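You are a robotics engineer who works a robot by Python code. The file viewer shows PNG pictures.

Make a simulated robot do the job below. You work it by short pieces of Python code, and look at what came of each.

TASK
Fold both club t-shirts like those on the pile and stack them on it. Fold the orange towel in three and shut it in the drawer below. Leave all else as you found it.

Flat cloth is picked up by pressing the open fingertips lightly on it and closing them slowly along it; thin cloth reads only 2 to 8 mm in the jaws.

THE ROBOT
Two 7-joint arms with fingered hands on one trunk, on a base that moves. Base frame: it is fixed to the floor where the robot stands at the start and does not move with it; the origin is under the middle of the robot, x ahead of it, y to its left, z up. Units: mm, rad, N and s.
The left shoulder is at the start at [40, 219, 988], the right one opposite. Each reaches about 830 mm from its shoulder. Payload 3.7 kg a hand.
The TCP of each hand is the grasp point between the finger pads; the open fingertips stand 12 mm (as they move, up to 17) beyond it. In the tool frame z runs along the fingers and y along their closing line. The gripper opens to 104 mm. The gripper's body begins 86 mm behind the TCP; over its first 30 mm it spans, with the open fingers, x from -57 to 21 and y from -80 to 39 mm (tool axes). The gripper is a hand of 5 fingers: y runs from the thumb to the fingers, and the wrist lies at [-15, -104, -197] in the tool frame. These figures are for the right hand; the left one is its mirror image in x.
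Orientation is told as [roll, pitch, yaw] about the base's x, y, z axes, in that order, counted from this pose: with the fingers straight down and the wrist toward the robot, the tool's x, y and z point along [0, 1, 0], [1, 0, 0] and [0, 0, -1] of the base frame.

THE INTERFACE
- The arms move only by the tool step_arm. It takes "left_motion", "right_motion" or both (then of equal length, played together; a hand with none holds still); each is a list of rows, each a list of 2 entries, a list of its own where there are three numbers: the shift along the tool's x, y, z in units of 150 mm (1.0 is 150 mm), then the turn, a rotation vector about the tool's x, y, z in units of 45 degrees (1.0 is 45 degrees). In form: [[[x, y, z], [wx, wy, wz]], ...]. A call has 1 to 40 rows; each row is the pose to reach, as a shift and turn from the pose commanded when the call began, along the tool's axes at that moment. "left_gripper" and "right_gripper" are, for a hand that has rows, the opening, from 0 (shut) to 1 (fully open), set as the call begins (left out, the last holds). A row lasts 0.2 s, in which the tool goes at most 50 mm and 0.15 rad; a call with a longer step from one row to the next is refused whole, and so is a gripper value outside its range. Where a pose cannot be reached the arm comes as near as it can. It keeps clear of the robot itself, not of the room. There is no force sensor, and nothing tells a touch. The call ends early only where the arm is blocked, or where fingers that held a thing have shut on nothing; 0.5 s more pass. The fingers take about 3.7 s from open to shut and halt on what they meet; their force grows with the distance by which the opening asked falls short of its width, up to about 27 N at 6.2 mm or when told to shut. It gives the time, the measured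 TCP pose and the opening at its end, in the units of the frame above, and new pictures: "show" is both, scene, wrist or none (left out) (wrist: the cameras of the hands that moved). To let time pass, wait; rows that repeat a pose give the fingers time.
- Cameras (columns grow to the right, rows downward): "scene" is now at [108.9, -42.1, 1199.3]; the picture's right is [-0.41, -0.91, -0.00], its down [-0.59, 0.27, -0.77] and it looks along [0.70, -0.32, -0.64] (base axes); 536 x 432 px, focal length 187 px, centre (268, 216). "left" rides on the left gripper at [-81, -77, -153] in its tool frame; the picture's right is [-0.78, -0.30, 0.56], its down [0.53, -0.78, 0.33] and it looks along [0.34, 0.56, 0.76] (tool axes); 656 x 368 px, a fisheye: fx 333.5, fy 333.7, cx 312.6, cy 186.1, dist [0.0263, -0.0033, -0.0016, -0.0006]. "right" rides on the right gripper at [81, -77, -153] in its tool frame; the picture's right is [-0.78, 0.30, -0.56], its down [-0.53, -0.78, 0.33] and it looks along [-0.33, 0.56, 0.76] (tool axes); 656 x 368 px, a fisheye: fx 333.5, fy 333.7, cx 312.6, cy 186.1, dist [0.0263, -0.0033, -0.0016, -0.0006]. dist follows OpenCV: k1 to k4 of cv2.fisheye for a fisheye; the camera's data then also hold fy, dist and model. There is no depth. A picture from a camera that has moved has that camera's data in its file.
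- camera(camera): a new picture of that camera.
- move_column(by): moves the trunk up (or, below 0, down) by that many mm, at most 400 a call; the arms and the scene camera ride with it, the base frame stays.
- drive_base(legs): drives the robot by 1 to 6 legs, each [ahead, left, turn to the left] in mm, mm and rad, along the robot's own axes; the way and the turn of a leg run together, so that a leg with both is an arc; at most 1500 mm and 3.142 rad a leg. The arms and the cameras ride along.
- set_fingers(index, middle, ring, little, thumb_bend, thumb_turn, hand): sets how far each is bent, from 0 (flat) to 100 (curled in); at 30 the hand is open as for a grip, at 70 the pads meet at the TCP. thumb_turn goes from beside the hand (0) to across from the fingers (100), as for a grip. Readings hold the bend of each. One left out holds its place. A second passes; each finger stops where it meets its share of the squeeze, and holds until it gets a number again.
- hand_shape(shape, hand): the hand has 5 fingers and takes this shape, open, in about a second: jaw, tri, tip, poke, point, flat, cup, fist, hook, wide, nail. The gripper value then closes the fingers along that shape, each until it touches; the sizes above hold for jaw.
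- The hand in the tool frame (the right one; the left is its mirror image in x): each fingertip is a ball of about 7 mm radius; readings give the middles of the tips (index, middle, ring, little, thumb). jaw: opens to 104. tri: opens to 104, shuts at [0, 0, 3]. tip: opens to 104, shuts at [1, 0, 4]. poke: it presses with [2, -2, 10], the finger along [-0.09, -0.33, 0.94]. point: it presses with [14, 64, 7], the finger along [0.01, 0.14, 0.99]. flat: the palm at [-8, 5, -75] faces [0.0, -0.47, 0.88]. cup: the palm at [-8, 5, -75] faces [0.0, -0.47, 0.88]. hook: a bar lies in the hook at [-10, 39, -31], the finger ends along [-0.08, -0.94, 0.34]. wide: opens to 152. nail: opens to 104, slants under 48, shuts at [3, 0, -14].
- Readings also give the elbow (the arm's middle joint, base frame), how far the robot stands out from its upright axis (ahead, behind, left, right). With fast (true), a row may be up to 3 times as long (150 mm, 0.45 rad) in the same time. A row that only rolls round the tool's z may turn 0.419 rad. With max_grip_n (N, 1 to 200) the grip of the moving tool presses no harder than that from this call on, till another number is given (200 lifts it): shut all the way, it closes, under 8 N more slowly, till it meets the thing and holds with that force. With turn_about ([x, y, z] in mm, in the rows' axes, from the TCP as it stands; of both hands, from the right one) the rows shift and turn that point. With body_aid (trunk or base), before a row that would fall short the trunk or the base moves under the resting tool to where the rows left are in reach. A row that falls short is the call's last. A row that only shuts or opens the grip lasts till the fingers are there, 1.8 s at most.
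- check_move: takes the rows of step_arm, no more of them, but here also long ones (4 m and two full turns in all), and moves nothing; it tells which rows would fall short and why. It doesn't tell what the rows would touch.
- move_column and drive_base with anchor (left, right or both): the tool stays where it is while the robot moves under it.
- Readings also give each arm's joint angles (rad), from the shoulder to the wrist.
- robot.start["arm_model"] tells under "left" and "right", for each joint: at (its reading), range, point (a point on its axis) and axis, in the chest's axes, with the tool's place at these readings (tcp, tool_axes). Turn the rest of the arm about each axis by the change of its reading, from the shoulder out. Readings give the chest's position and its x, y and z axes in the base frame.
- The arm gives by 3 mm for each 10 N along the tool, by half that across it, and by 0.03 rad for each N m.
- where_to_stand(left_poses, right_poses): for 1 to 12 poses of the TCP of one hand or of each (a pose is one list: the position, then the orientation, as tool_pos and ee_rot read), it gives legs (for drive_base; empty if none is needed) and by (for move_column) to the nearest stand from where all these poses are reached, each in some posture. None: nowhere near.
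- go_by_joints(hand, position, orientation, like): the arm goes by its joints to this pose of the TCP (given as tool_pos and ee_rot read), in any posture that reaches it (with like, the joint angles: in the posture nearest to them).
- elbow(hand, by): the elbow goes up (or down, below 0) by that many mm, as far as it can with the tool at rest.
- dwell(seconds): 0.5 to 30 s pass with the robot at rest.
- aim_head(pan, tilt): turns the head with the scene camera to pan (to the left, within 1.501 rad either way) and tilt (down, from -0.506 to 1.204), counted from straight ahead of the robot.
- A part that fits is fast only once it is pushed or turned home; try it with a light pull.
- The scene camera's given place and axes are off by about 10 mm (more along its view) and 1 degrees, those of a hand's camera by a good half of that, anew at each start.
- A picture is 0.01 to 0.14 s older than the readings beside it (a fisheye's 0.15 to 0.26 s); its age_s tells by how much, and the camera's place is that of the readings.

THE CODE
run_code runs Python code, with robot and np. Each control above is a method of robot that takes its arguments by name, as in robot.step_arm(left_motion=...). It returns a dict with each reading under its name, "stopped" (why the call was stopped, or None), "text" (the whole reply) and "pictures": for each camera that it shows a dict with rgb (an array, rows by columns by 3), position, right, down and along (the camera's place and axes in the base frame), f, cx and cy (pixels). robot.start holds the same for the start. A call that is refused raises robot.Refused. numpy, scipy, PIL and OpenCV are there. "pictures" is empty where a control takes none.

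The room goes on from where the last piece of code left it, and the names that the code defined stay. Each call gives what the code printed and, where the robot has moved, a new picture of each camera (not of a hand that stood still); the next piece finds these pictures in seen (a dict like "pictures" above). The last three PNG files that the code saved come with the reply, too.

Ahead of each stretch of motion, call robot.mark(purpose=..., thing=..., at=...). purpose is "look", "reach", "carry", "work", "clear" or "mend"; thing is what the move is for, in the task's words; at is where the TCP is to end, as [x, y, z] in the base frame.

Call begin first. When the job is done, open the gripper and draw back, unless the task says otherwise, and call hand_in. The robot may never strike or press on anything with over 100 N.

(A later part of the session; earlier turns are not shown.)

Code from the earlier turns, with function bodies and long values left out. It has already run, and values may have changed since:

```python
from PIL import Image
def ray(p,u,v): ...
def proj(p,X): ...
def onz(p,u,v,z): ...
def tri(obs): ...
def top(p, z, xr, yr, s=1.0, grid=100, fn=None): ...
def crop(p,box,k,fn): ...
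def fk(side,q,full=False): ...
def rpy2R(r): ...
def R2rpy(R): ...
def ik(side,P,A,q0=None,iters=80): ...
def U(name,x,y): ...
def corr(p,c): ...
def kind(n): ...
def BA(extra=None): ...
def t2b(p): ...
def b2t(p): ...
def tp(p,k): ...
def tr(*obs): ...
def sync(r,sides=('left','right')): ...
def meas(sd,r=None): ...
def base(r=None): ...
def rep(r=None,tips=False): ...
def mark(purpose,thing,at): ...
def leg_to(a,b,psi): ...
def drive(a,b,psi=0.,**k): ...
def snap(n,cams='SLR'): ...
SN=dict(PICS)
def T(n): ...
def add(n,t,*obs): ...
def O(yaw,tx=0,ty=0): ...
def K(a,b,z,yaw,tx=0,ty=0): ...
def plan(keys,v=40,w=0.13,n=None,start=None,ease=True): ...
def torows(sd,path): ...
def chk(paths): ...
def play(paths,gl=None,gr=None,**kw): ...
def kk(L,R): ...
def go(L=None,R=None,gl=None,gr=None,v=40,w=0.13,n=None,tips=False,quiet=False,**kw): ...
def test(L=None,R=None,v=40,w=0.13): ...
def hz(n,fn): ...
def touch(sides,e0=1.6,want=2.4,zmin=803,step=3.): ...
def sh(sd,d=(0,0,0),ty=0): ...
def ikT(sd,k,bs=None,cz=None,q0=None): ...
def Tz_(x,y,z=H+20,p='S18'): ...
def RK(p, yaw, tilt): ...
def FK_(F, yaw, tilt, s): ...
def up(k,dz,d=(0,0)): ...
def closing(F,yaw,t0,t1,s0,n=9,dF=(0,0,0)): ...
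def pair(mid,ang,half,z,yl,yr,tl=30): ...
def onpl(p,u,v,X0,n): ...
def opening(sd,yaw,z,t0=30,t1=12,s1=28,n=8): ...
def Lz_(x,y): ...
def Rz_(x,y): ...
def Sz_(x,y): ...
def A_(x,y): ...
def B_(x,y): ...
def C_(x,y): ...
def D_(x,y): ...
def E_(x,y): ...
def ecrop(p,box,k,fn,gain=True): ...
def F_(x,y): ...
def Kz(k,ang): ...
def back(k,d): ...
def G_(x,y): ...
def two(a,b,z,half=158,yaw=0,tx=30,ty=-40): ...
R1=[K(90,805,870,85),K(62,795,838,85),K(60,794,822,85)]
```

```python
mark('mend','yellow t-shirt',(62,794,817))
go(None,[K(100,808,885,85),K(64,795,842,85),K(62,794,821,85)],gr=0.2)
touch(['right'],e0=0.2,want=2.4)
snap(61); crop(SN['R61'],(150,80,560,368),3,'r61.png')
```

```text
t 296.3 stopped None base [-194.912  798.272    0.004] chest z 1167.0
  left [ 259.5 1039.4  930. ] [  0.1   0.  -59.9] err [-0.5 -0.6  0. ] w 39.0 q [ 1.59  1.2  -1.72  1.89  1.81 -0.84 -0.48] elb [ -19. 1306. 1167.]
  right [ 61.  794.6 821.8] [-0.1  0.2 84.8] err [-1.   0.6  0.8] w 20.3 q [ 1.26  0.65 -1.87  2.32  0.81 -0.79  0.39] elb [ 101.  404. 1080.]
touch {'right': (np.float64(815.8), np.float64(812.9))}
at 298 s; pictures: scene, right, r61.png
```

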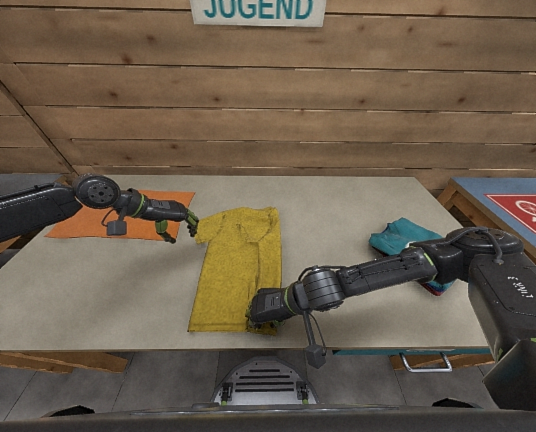

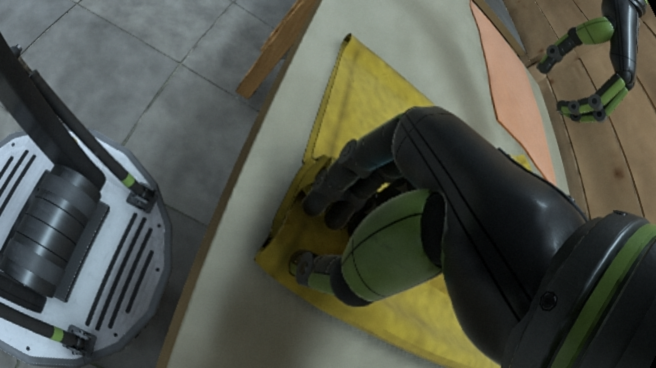

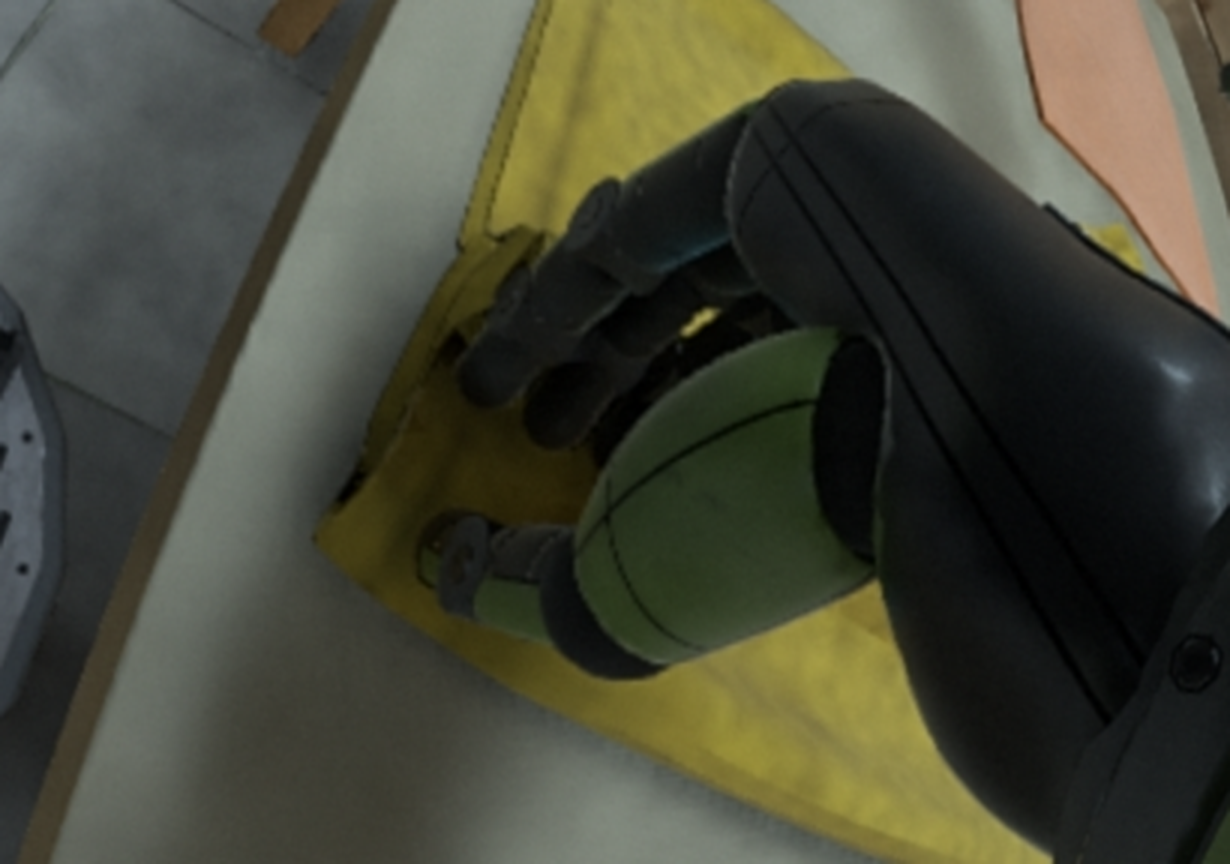

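```python
mark('mend','yellow t-shirt',(67,747,815))
go(None,[K(67,747,814,85)],v=12)
snap(62); crop(SN['R62'],(150,20,560,368),3,'r62.png')
top(T('L62'),810,(0,560),(680,1120),1.8,20,'tl.png')
top(T('S62'),808,(-20,560),(680,1120),1.8,20,'ts.png')
```

```text
t 299.6 stopped None base [-195.009  798.25     0.004] chest z 1166.8
  left [ 259.2 1039.3  930.2] [  0.1   0.  -59.9] err [-0.8 -0.7  0.2] w 39.0 q [ 1.59  1.2  -1.72  1.89  1.81 -0.84 -0.48] elb [ -19. 1306. 1167.]
  right [ 66.6 747.4 815.4] [ 0.   0.1 84.8] err [-0.4  0.4  1.4] w 14.3 q [ 1.29  0.82 -1.94  2.34  0.87 -0.68  0.24] elb [  70.  360. 1098.]
at 300 s; pictures: scene, right, r62.png, tl.png, ts.png
```

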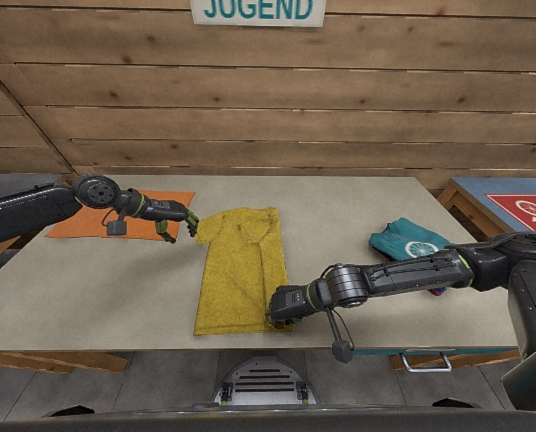

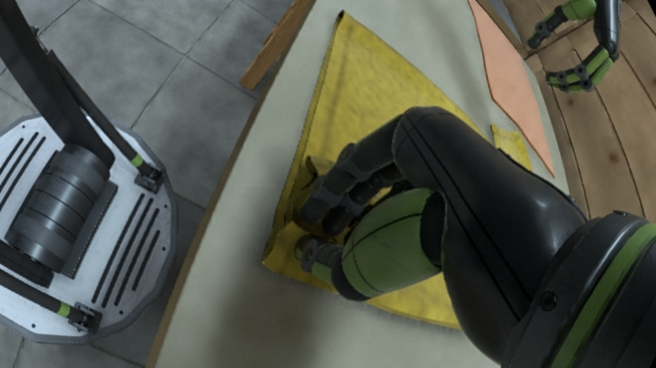

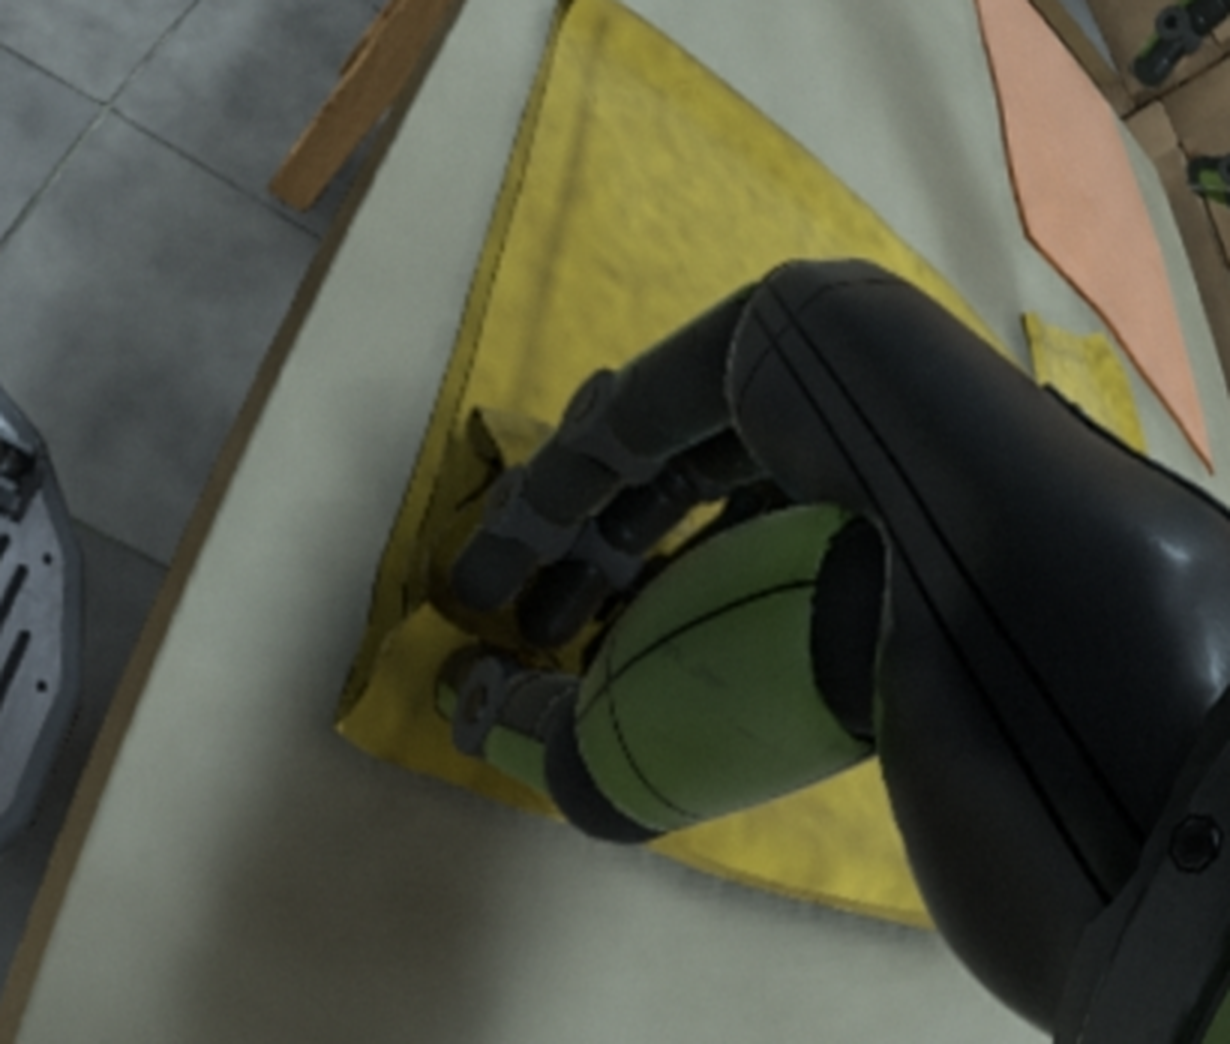

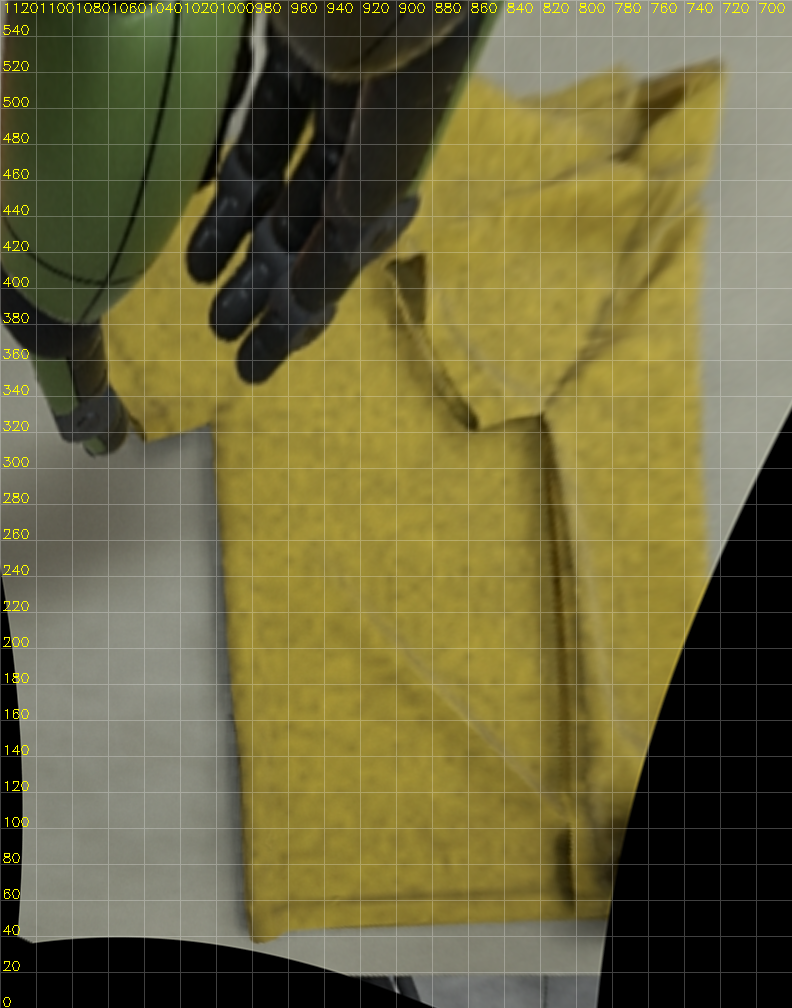

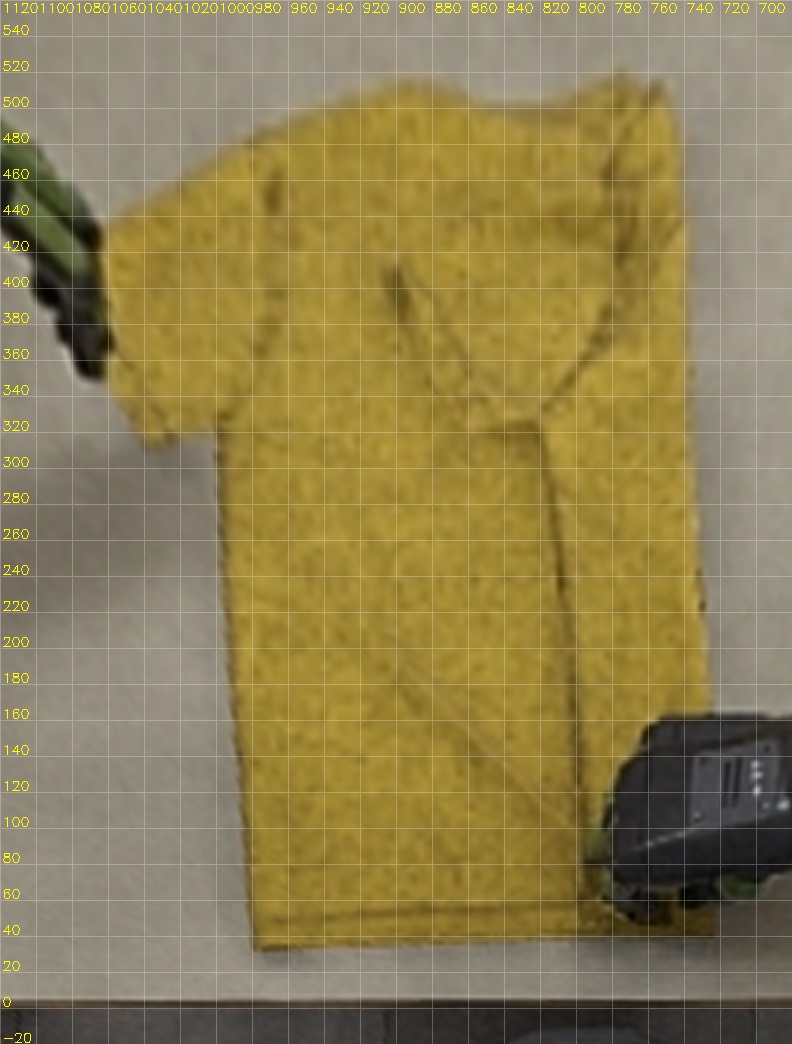

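```python
mark('clear','yellow t-shirt',(66,760,850))
go(None,[K(66,755,817,85),K(66,758,822,85)],gr=0.36,n=4,quiet=True)
mark('reach','yellow t-shirt',(52,961,845))
L=[K(290,1043,922,-59),K(330,1050,905,-58),K(385,1060,872,-56),K(398,1062,850,-55)]
R=[K(66,765,850,85),K(60,830,868,85),K(53,940,860,85),K(52,961,843,85)]
go(L,R,gl=0.38)
snap(63)
top(T('L63'),808,(280,560),(900,1160),3,20,'tl.png')
top(T('R63'),808,(0,260),(780,1060),3,20,'tr.png')
top(T('S63'),808,(-20,560),(680,1120),1.8,20,'ts.png')
```

```text
t 303.4 stopped None base [-195.009  798.25     0.004] chest z 1167.1
  left [ 398.5 1061.5  849.7] [  0.3   0.  -55. ] err [ 0.5 -0.5 -0.3] w 39.0 q [ 1.38  0.82 -1.65  1.18  2.   -0.82 -0.84] elb [  75. 1236. 1123.]
  right [ 52.1 961.3 843.8] [-0.1  0.  84.7] err [0.1 0.3 0.8] w 38.7 q [ 1.25  0.07 -1.76  2.    0.84 -0.96  0.61] elb [ 151.  577. 1065.]
at 303 s; pictures: scene, right, left, tl.png, tr.png, ts.png
```

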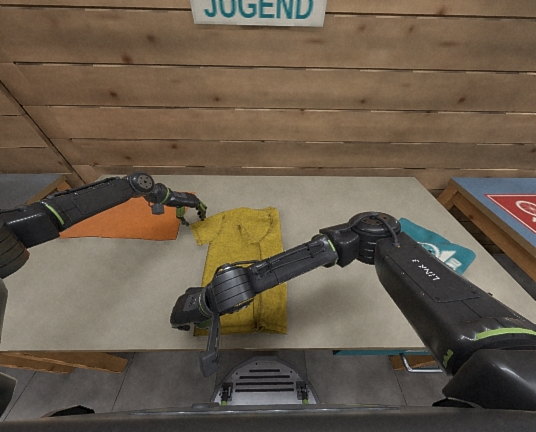

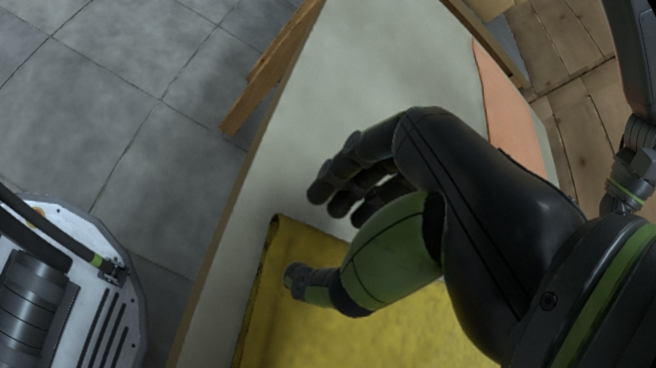

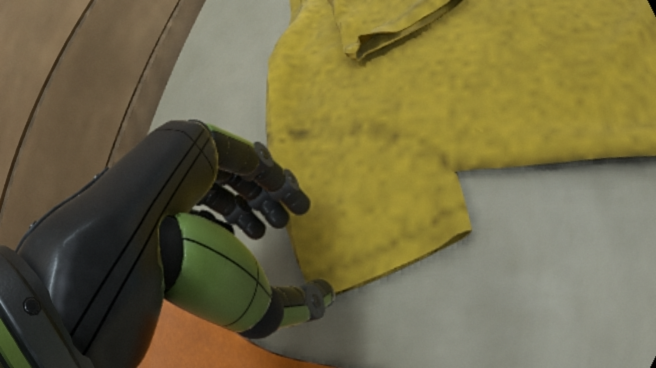

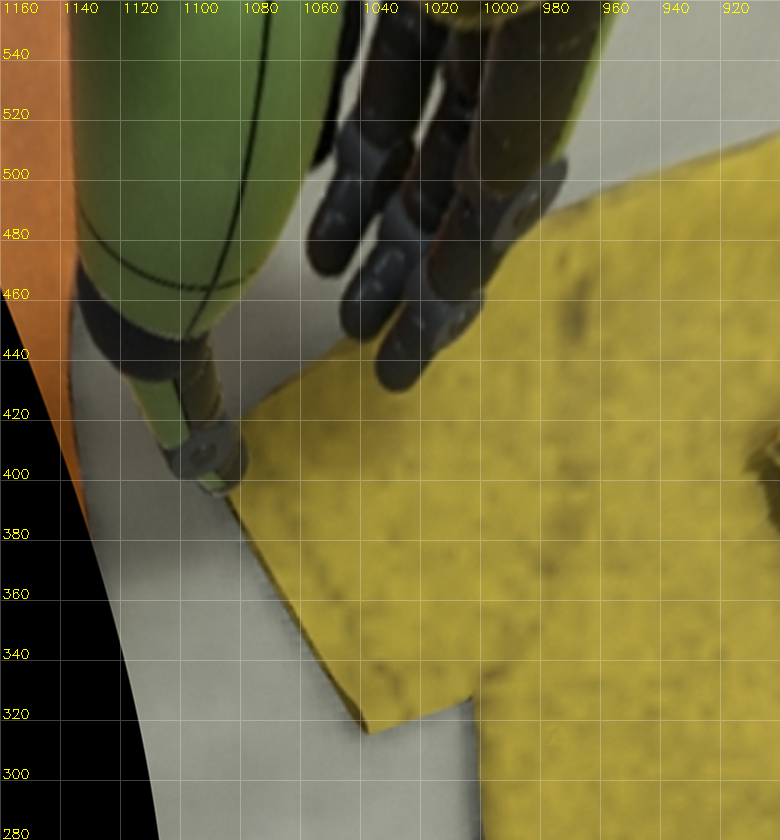

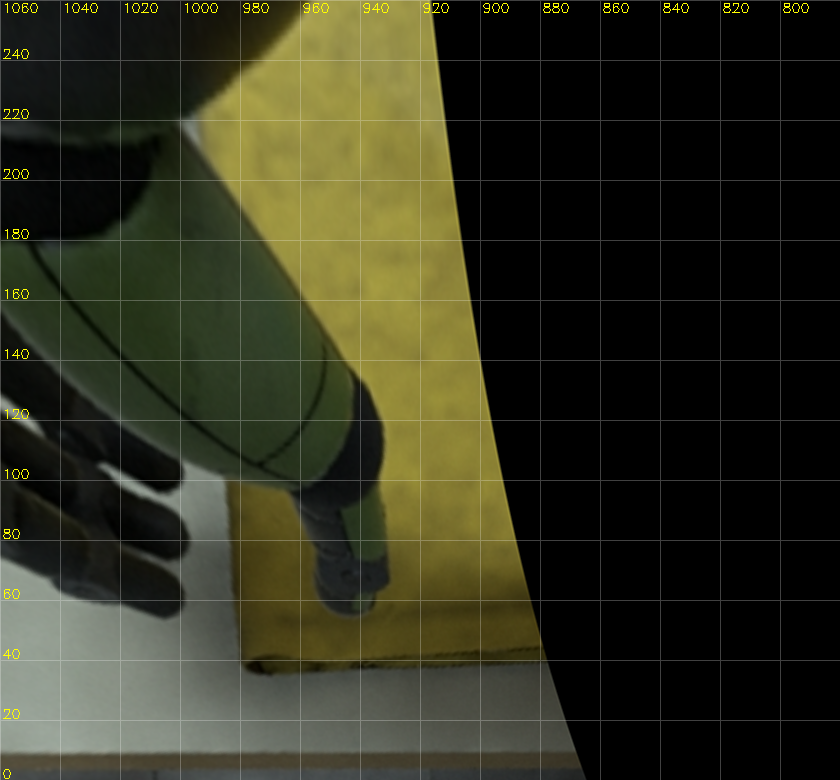

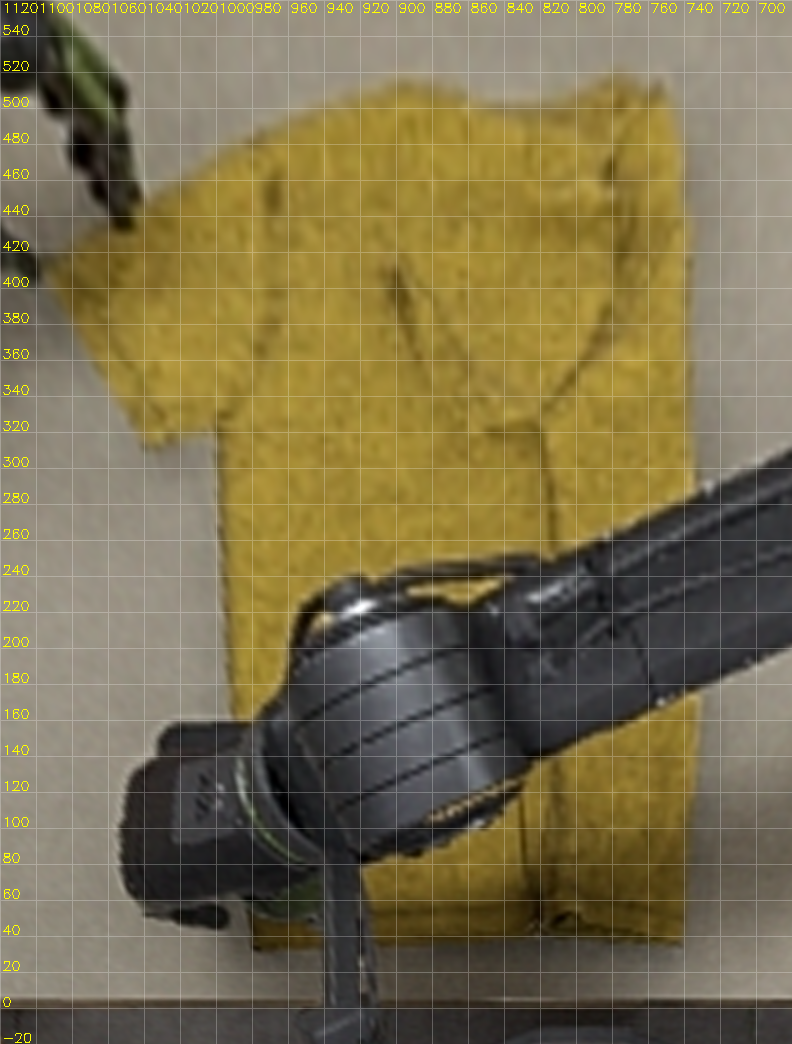

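```python
mark('reach','yellow t-shirt',(398,1062,816))
go([K(398,1062,820,-55)],[K(53,962,816,85)],v=16,quiet=True)
touch(['left','right'],e0=0.2,want=2.6)
mark('work','yellow t-shirt',(408,1047,816))
go([sh('left',ty=18)],[sh('right',ty=-2)],gl=0,gr=0,n=8,tips=True)
snap(64); hz(64,'h.png')
top(T('S64'),808,(-20,560),(680,1120),1.8,20,'ts.png')
```

```text
touch {'left': (np.float64(816.5), np.float64(814.2)), 'right': (np.float64(813.5), np.float64(811.3))}
t 308.1 stopped None base [-195.009  798.25     0.004] chest z 1166.4
  left [ 409.5 1045.8  817.5] [  0.4  -0.3 -54.9] err [ 1.2 -1.5  3.3] w 0.0 q [ 1.33  0.73 -1.66  1.07  2.04 -0.77 -0.9 ] elb [  89. 1215. 1105.]
     tips [[-6.4, 6.7, 5.5], [11.6, 2.5, 4.9], [27.7, -1.0, -0.4], [42.4, 1.9, -12.9], [1.1, -9.6, 4.5]] [69.0, 71.0, 72.0, 72.0, 70.0, 100.0]
  right [ 51.9 960.9 814.4] [-0.2  0.  84.8] err [-0.9  0.9  3.1] w 0.0 q [ 1.21  0.07 -1.81  1.95  0.78 -0.91  0.61] elb [ 146.  577. 1050.]
     tips [[6.3, 4.5, 5.4], [-10.6, 2.5, 4.8], [-28.4, 0.5, 1.0], [-42.4, 1.5, -12.0], [-1.4, -12.6, 4.2]] [69.0, 71.0, 71.0, 72.0, 70.0, 100.0]
at 309 s; pictures: scene, right, left, h.png, ts.png
```

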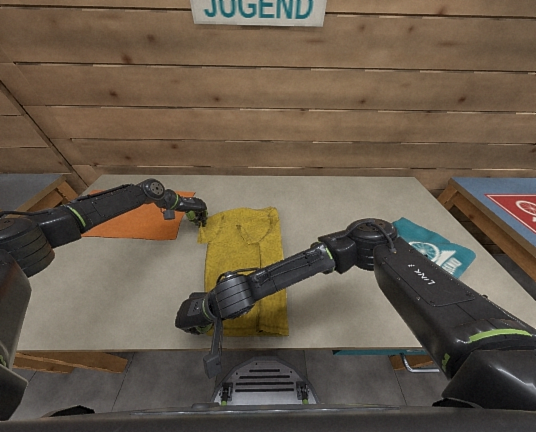

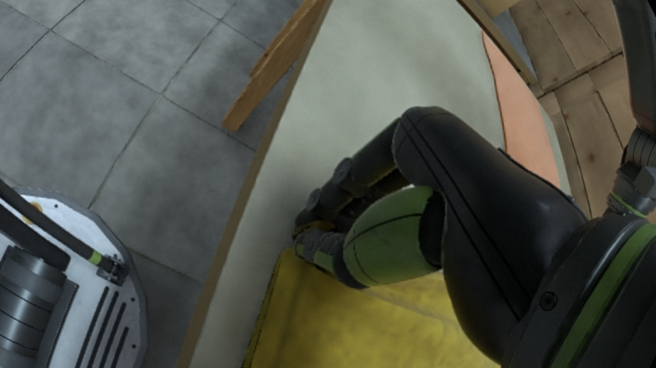

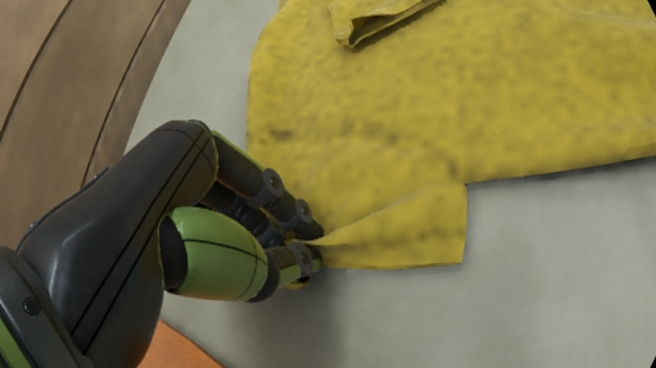

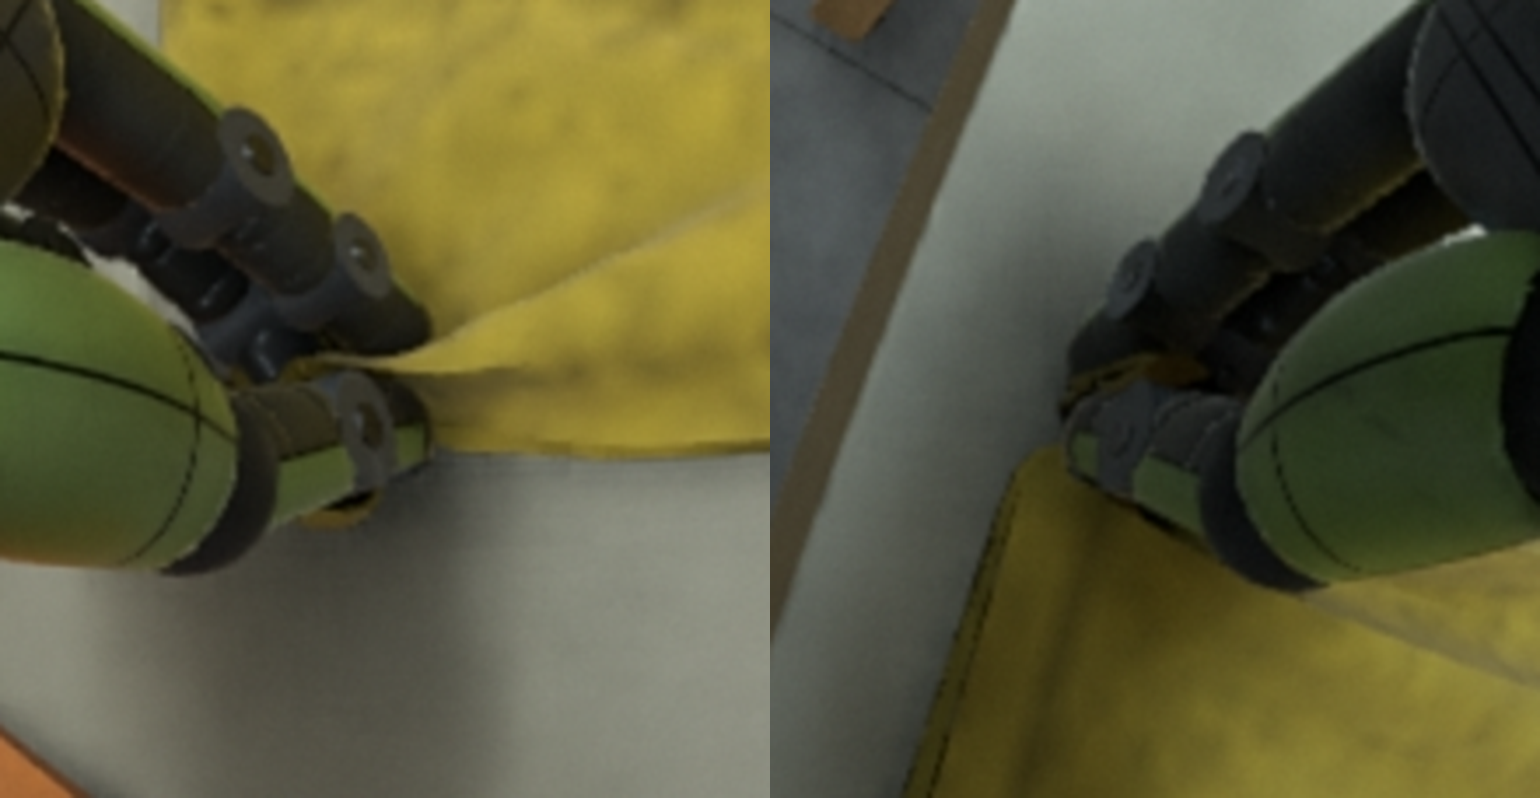

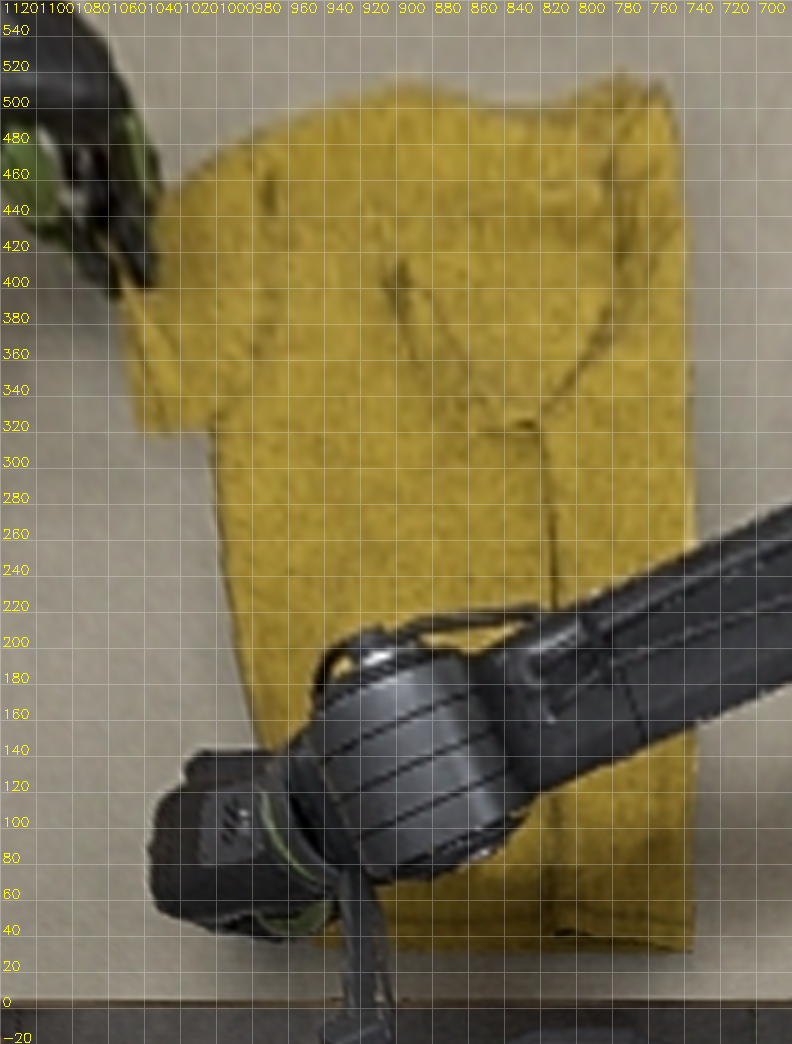

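```python
for yl in (-80,-90,-100):
    L=[RK([409,1035,852],-58,0),RK([411,990,893],-66,-3),RK([412,930,906],(-66+yl)/2-3,-8),RK([411,870,882],yl+3,-13),RK([410,835,845],yl,-15)]
    R=[RK([54,958,828],85,3),RK([54,950,841],85,10),RK([54,932,847],86,18),RK([54,912,841],87,26),RK([54,898,831],88,30)]
    r=chk(plan(kk(L,R),30,0.12)); print(yl,r['text'][:300])
    print(ikT('left',L[-1]),ikT('left',RK([410,760,836],yl,15)))
```

```text
-80 every row is in reach
left fingertips at the last pose, as now bent (base frame): [[1215.0, 91.0, 839.0], [1235.0, 94.0, 841.0], [1250.0, 94.0, 846.0], [1265.0, 88.0, 857.0], [1223.0, 104.0, 844.0]]
right fingertips at the last pose, as now bent (base frame): [[884.0, 244.0, 830.0], [899.0, 237.0, 8
(array([ 1.44,  0.04, -1.75,  0.57,  1.97, -1.13, -0.97]), np.float64(0.5), np.float64(0.001)) (array([ 1.24,  0.14, -1.46,  0.67,  2.19, -0.88, -1.27]), np.float64(0.4), np.float64(0.001))
-90 every row is in reach
left fingertips at the last pose, as now bent (base frame): [[1214.0, 92.0, 839.0], [1235.0, 92.0, 841.0], [1250.0, 89.0, 846.0], [1263.0, 81.0, 857.0], [1224.0, 103.0, 844.0]]
right fingertips at the last pose, as now bent (base frame): [[884.0, 244.0, 830.0], [899.0, 237.0, 8
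(array([ 1.42, -0.03, -1.71,  0.41,  2.  , -1.23, -1.23]), np.float64(0.4), np.float64(0.001)) (array([ 1.28, -0.12, -1.41,  0.13,  2.29, -1.21, -1.63]), np.float64(2.2), np.float64(0.005))
-100 every row is in reach
left fingertips at the last pose, as now bent (base frame): [[1214.0, 93.0, 839.0], [1234.0, 90.0, 841.0], [1248.0, 84.0, 846.0], [1260.0, 74.0, 857.0], [1226.0, 103.0, 844.0]]
right fingertips at the last pose, as now bent (base frame): [[884.0, 244.0, 830.0], [899.0, 237.0, 8
(array([ 1.4 , -0.17, -1.68,  0.13,  2.02, -1.36, -1.52]), np.float64(2.3), np.float64(0.006)) (array([ 1.29, -0.15, -1.43,  0.06,  2.31, -1.35, -1.76]), np.float64(23.5), np.float64(0.029))
at 309 s; pictures: scene
```

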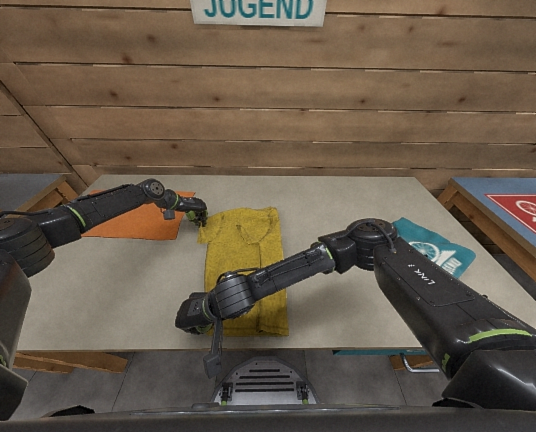

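```python
yl=-82
L=[RK([409,1035,852],-58,0),RK([411,990,893],-66,-3),RK([412,930,906],-75,-8),RK([412,872,882],-80,-13),RK([412,838,848],yl,-15)]
R=[RK([54,960,828],85,3),RK([54,952,841],85,10),RK([55,934,847],86,18),RK([55,914,841],87,26),RK([56,900,831],88,30)]
mark('work','yellow t-shirt',(412,838,848))
go(L,R,v=28,w=0.11)
snap(65); 
top(T('S65'),810,(-20,560),(680,1120),1.8,20,'ts.png')
top(T('L65'),810,(-20,560),(680,1120),1.8,20,'tl.png')
crop(SN['R65'],(150,20,560,368),3,'r.png')
```

```text
t 312.7 stopped None base [-195.009  798.25     0.004] chest z 1166.6
  left [413.2 838.6 848.8] [  0.   14.8 -82.1] err [1.2 0.6 0.8] w 0.0 q [ 1.45  0.09 -1.73  0.65  1.95 -1.13 -0.98] elb [ 164. 1026. 1125.]
  right [ 55.9 899.1 831.7] [  0.2 -29.8  88. ] err [-0.1 -0.9  0.7] w 0.0 q [ 0.97  0.58 -1.78  2.14  0.4  -0.29  0.49] elb [  77.  422. 1008.]
at 313 s; pictures: scene, right, left, ts.png, tl.png, r.png
```

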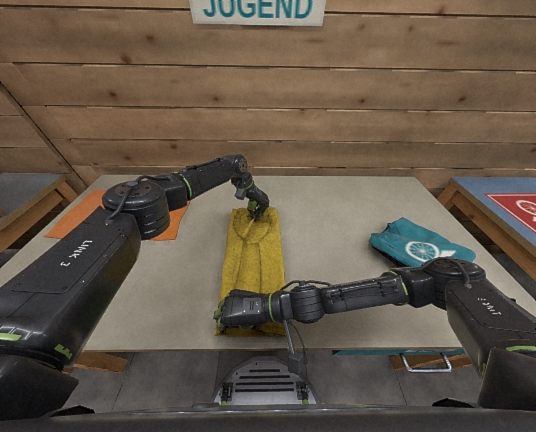

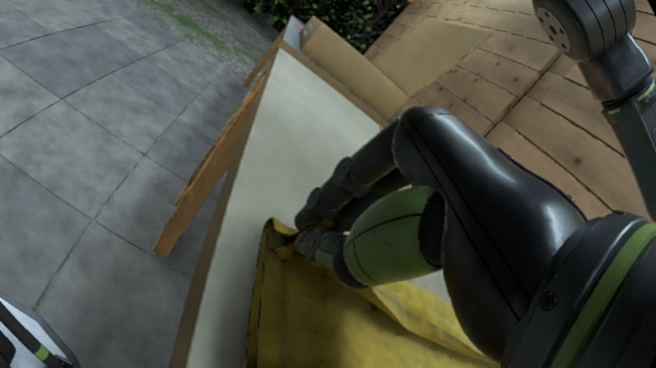

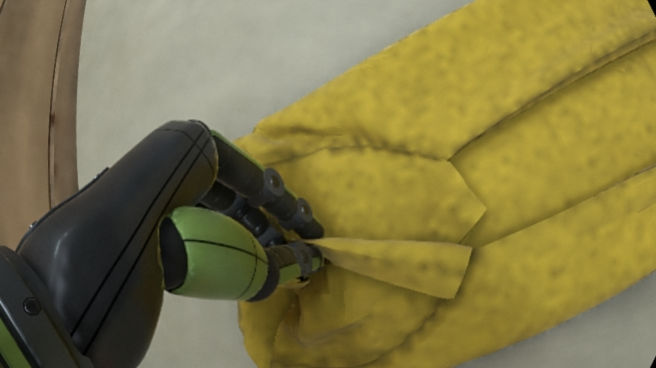

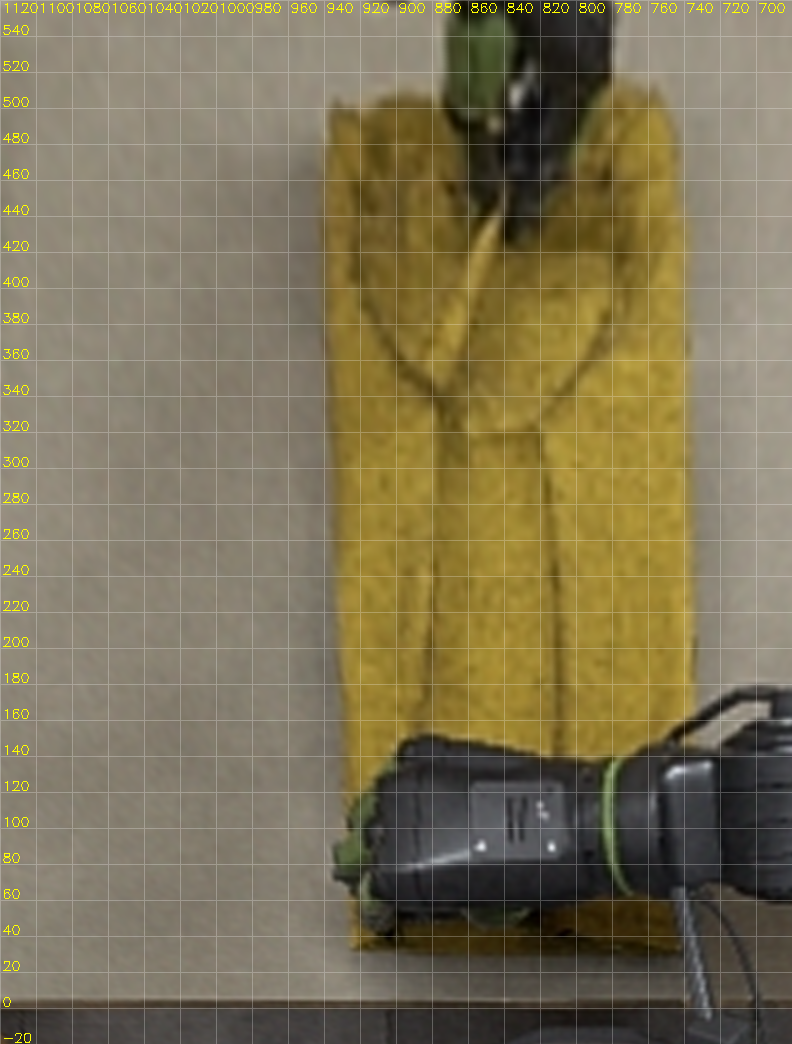

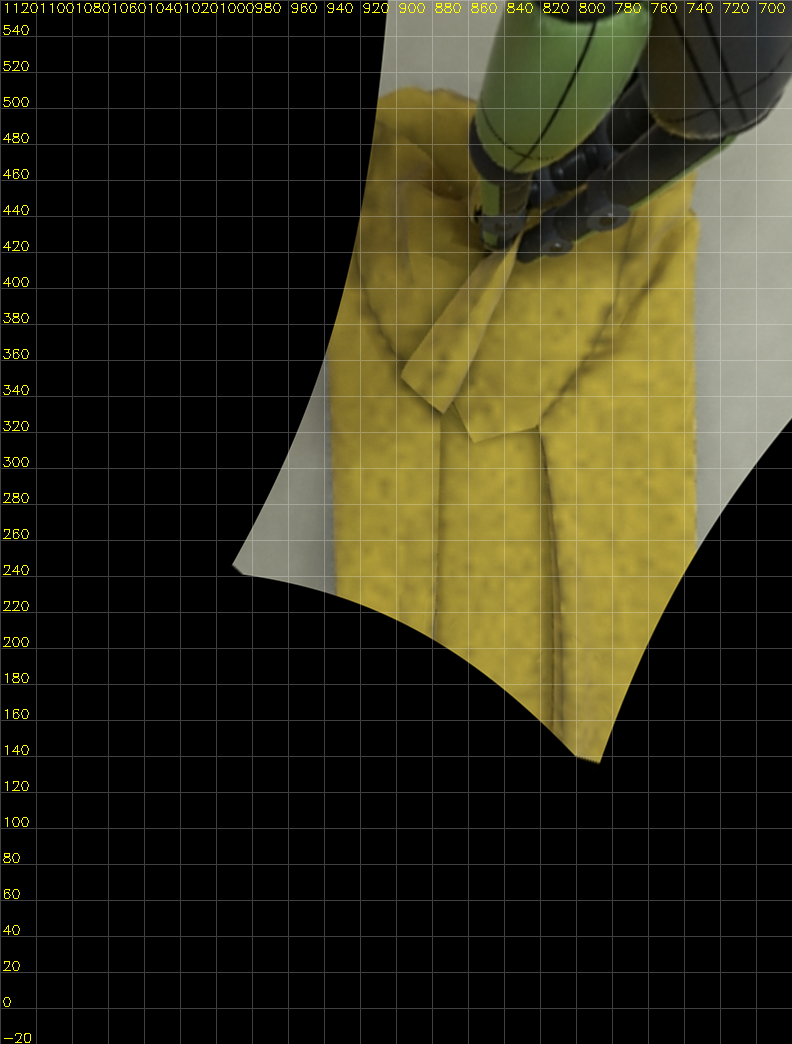

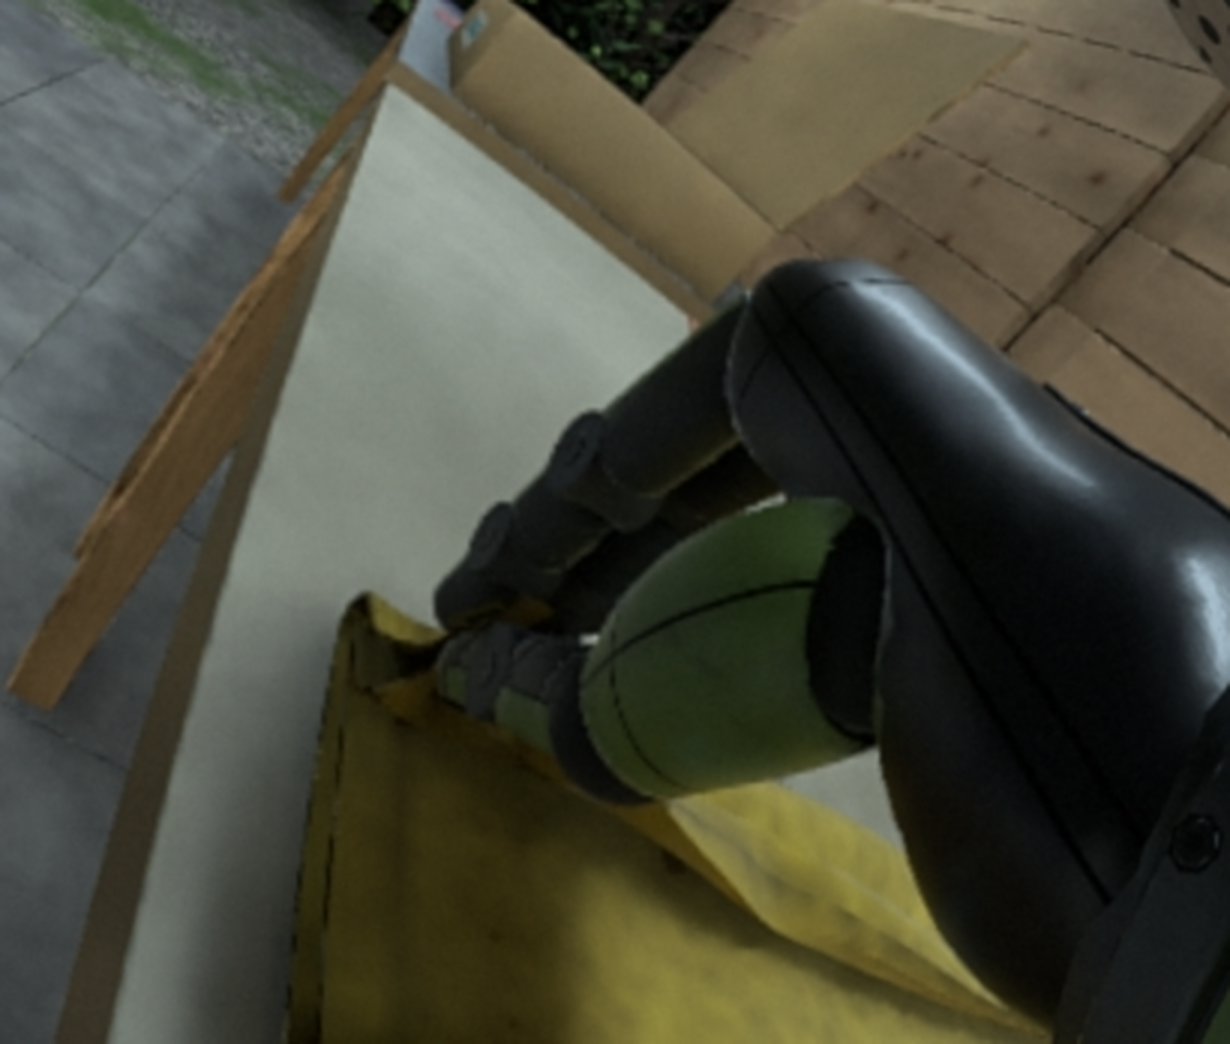

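```python
mark('work','yellow t-shirt',(414,798,839))
go([RK([414,798,839],-84,-15)],[RK([55,875,829],88,30)],v=16)
snap(66); 
top(T('S66'),810,(-20,560),(680,1120),1.8,20,'ts.png')
crop(SN['L66'],(150,60,560,368),3,'l.png')
crop(SN['R66'],(200,120,500,368),4,'r.png')
```

```text
t 315.1 stopped None base [-195.009  798.25     0.004] chest z 1166.6
  left [414.5 797.6 839.4] [  0.2  14.8 -83.7] err [ 0.5 -0.4  0.4] w 0.0 q [ 1.41 -0.09 -1.7   0.42  1.95 -1.17 -1.06] elb [ 159.  971. 1114.]
  right [ 54.7 875.4 829.7] [  0.2 -29.9  88. ] err [-0.3  0.4  0.7] w 0.0 q [ 0.99  0.66 -1.81  2.17  0.4  -0.24  0.47] elb [  68.  401. 1018.]
at 315 s; pictures: scene, right, left, ts.png, l.png, r.png
```

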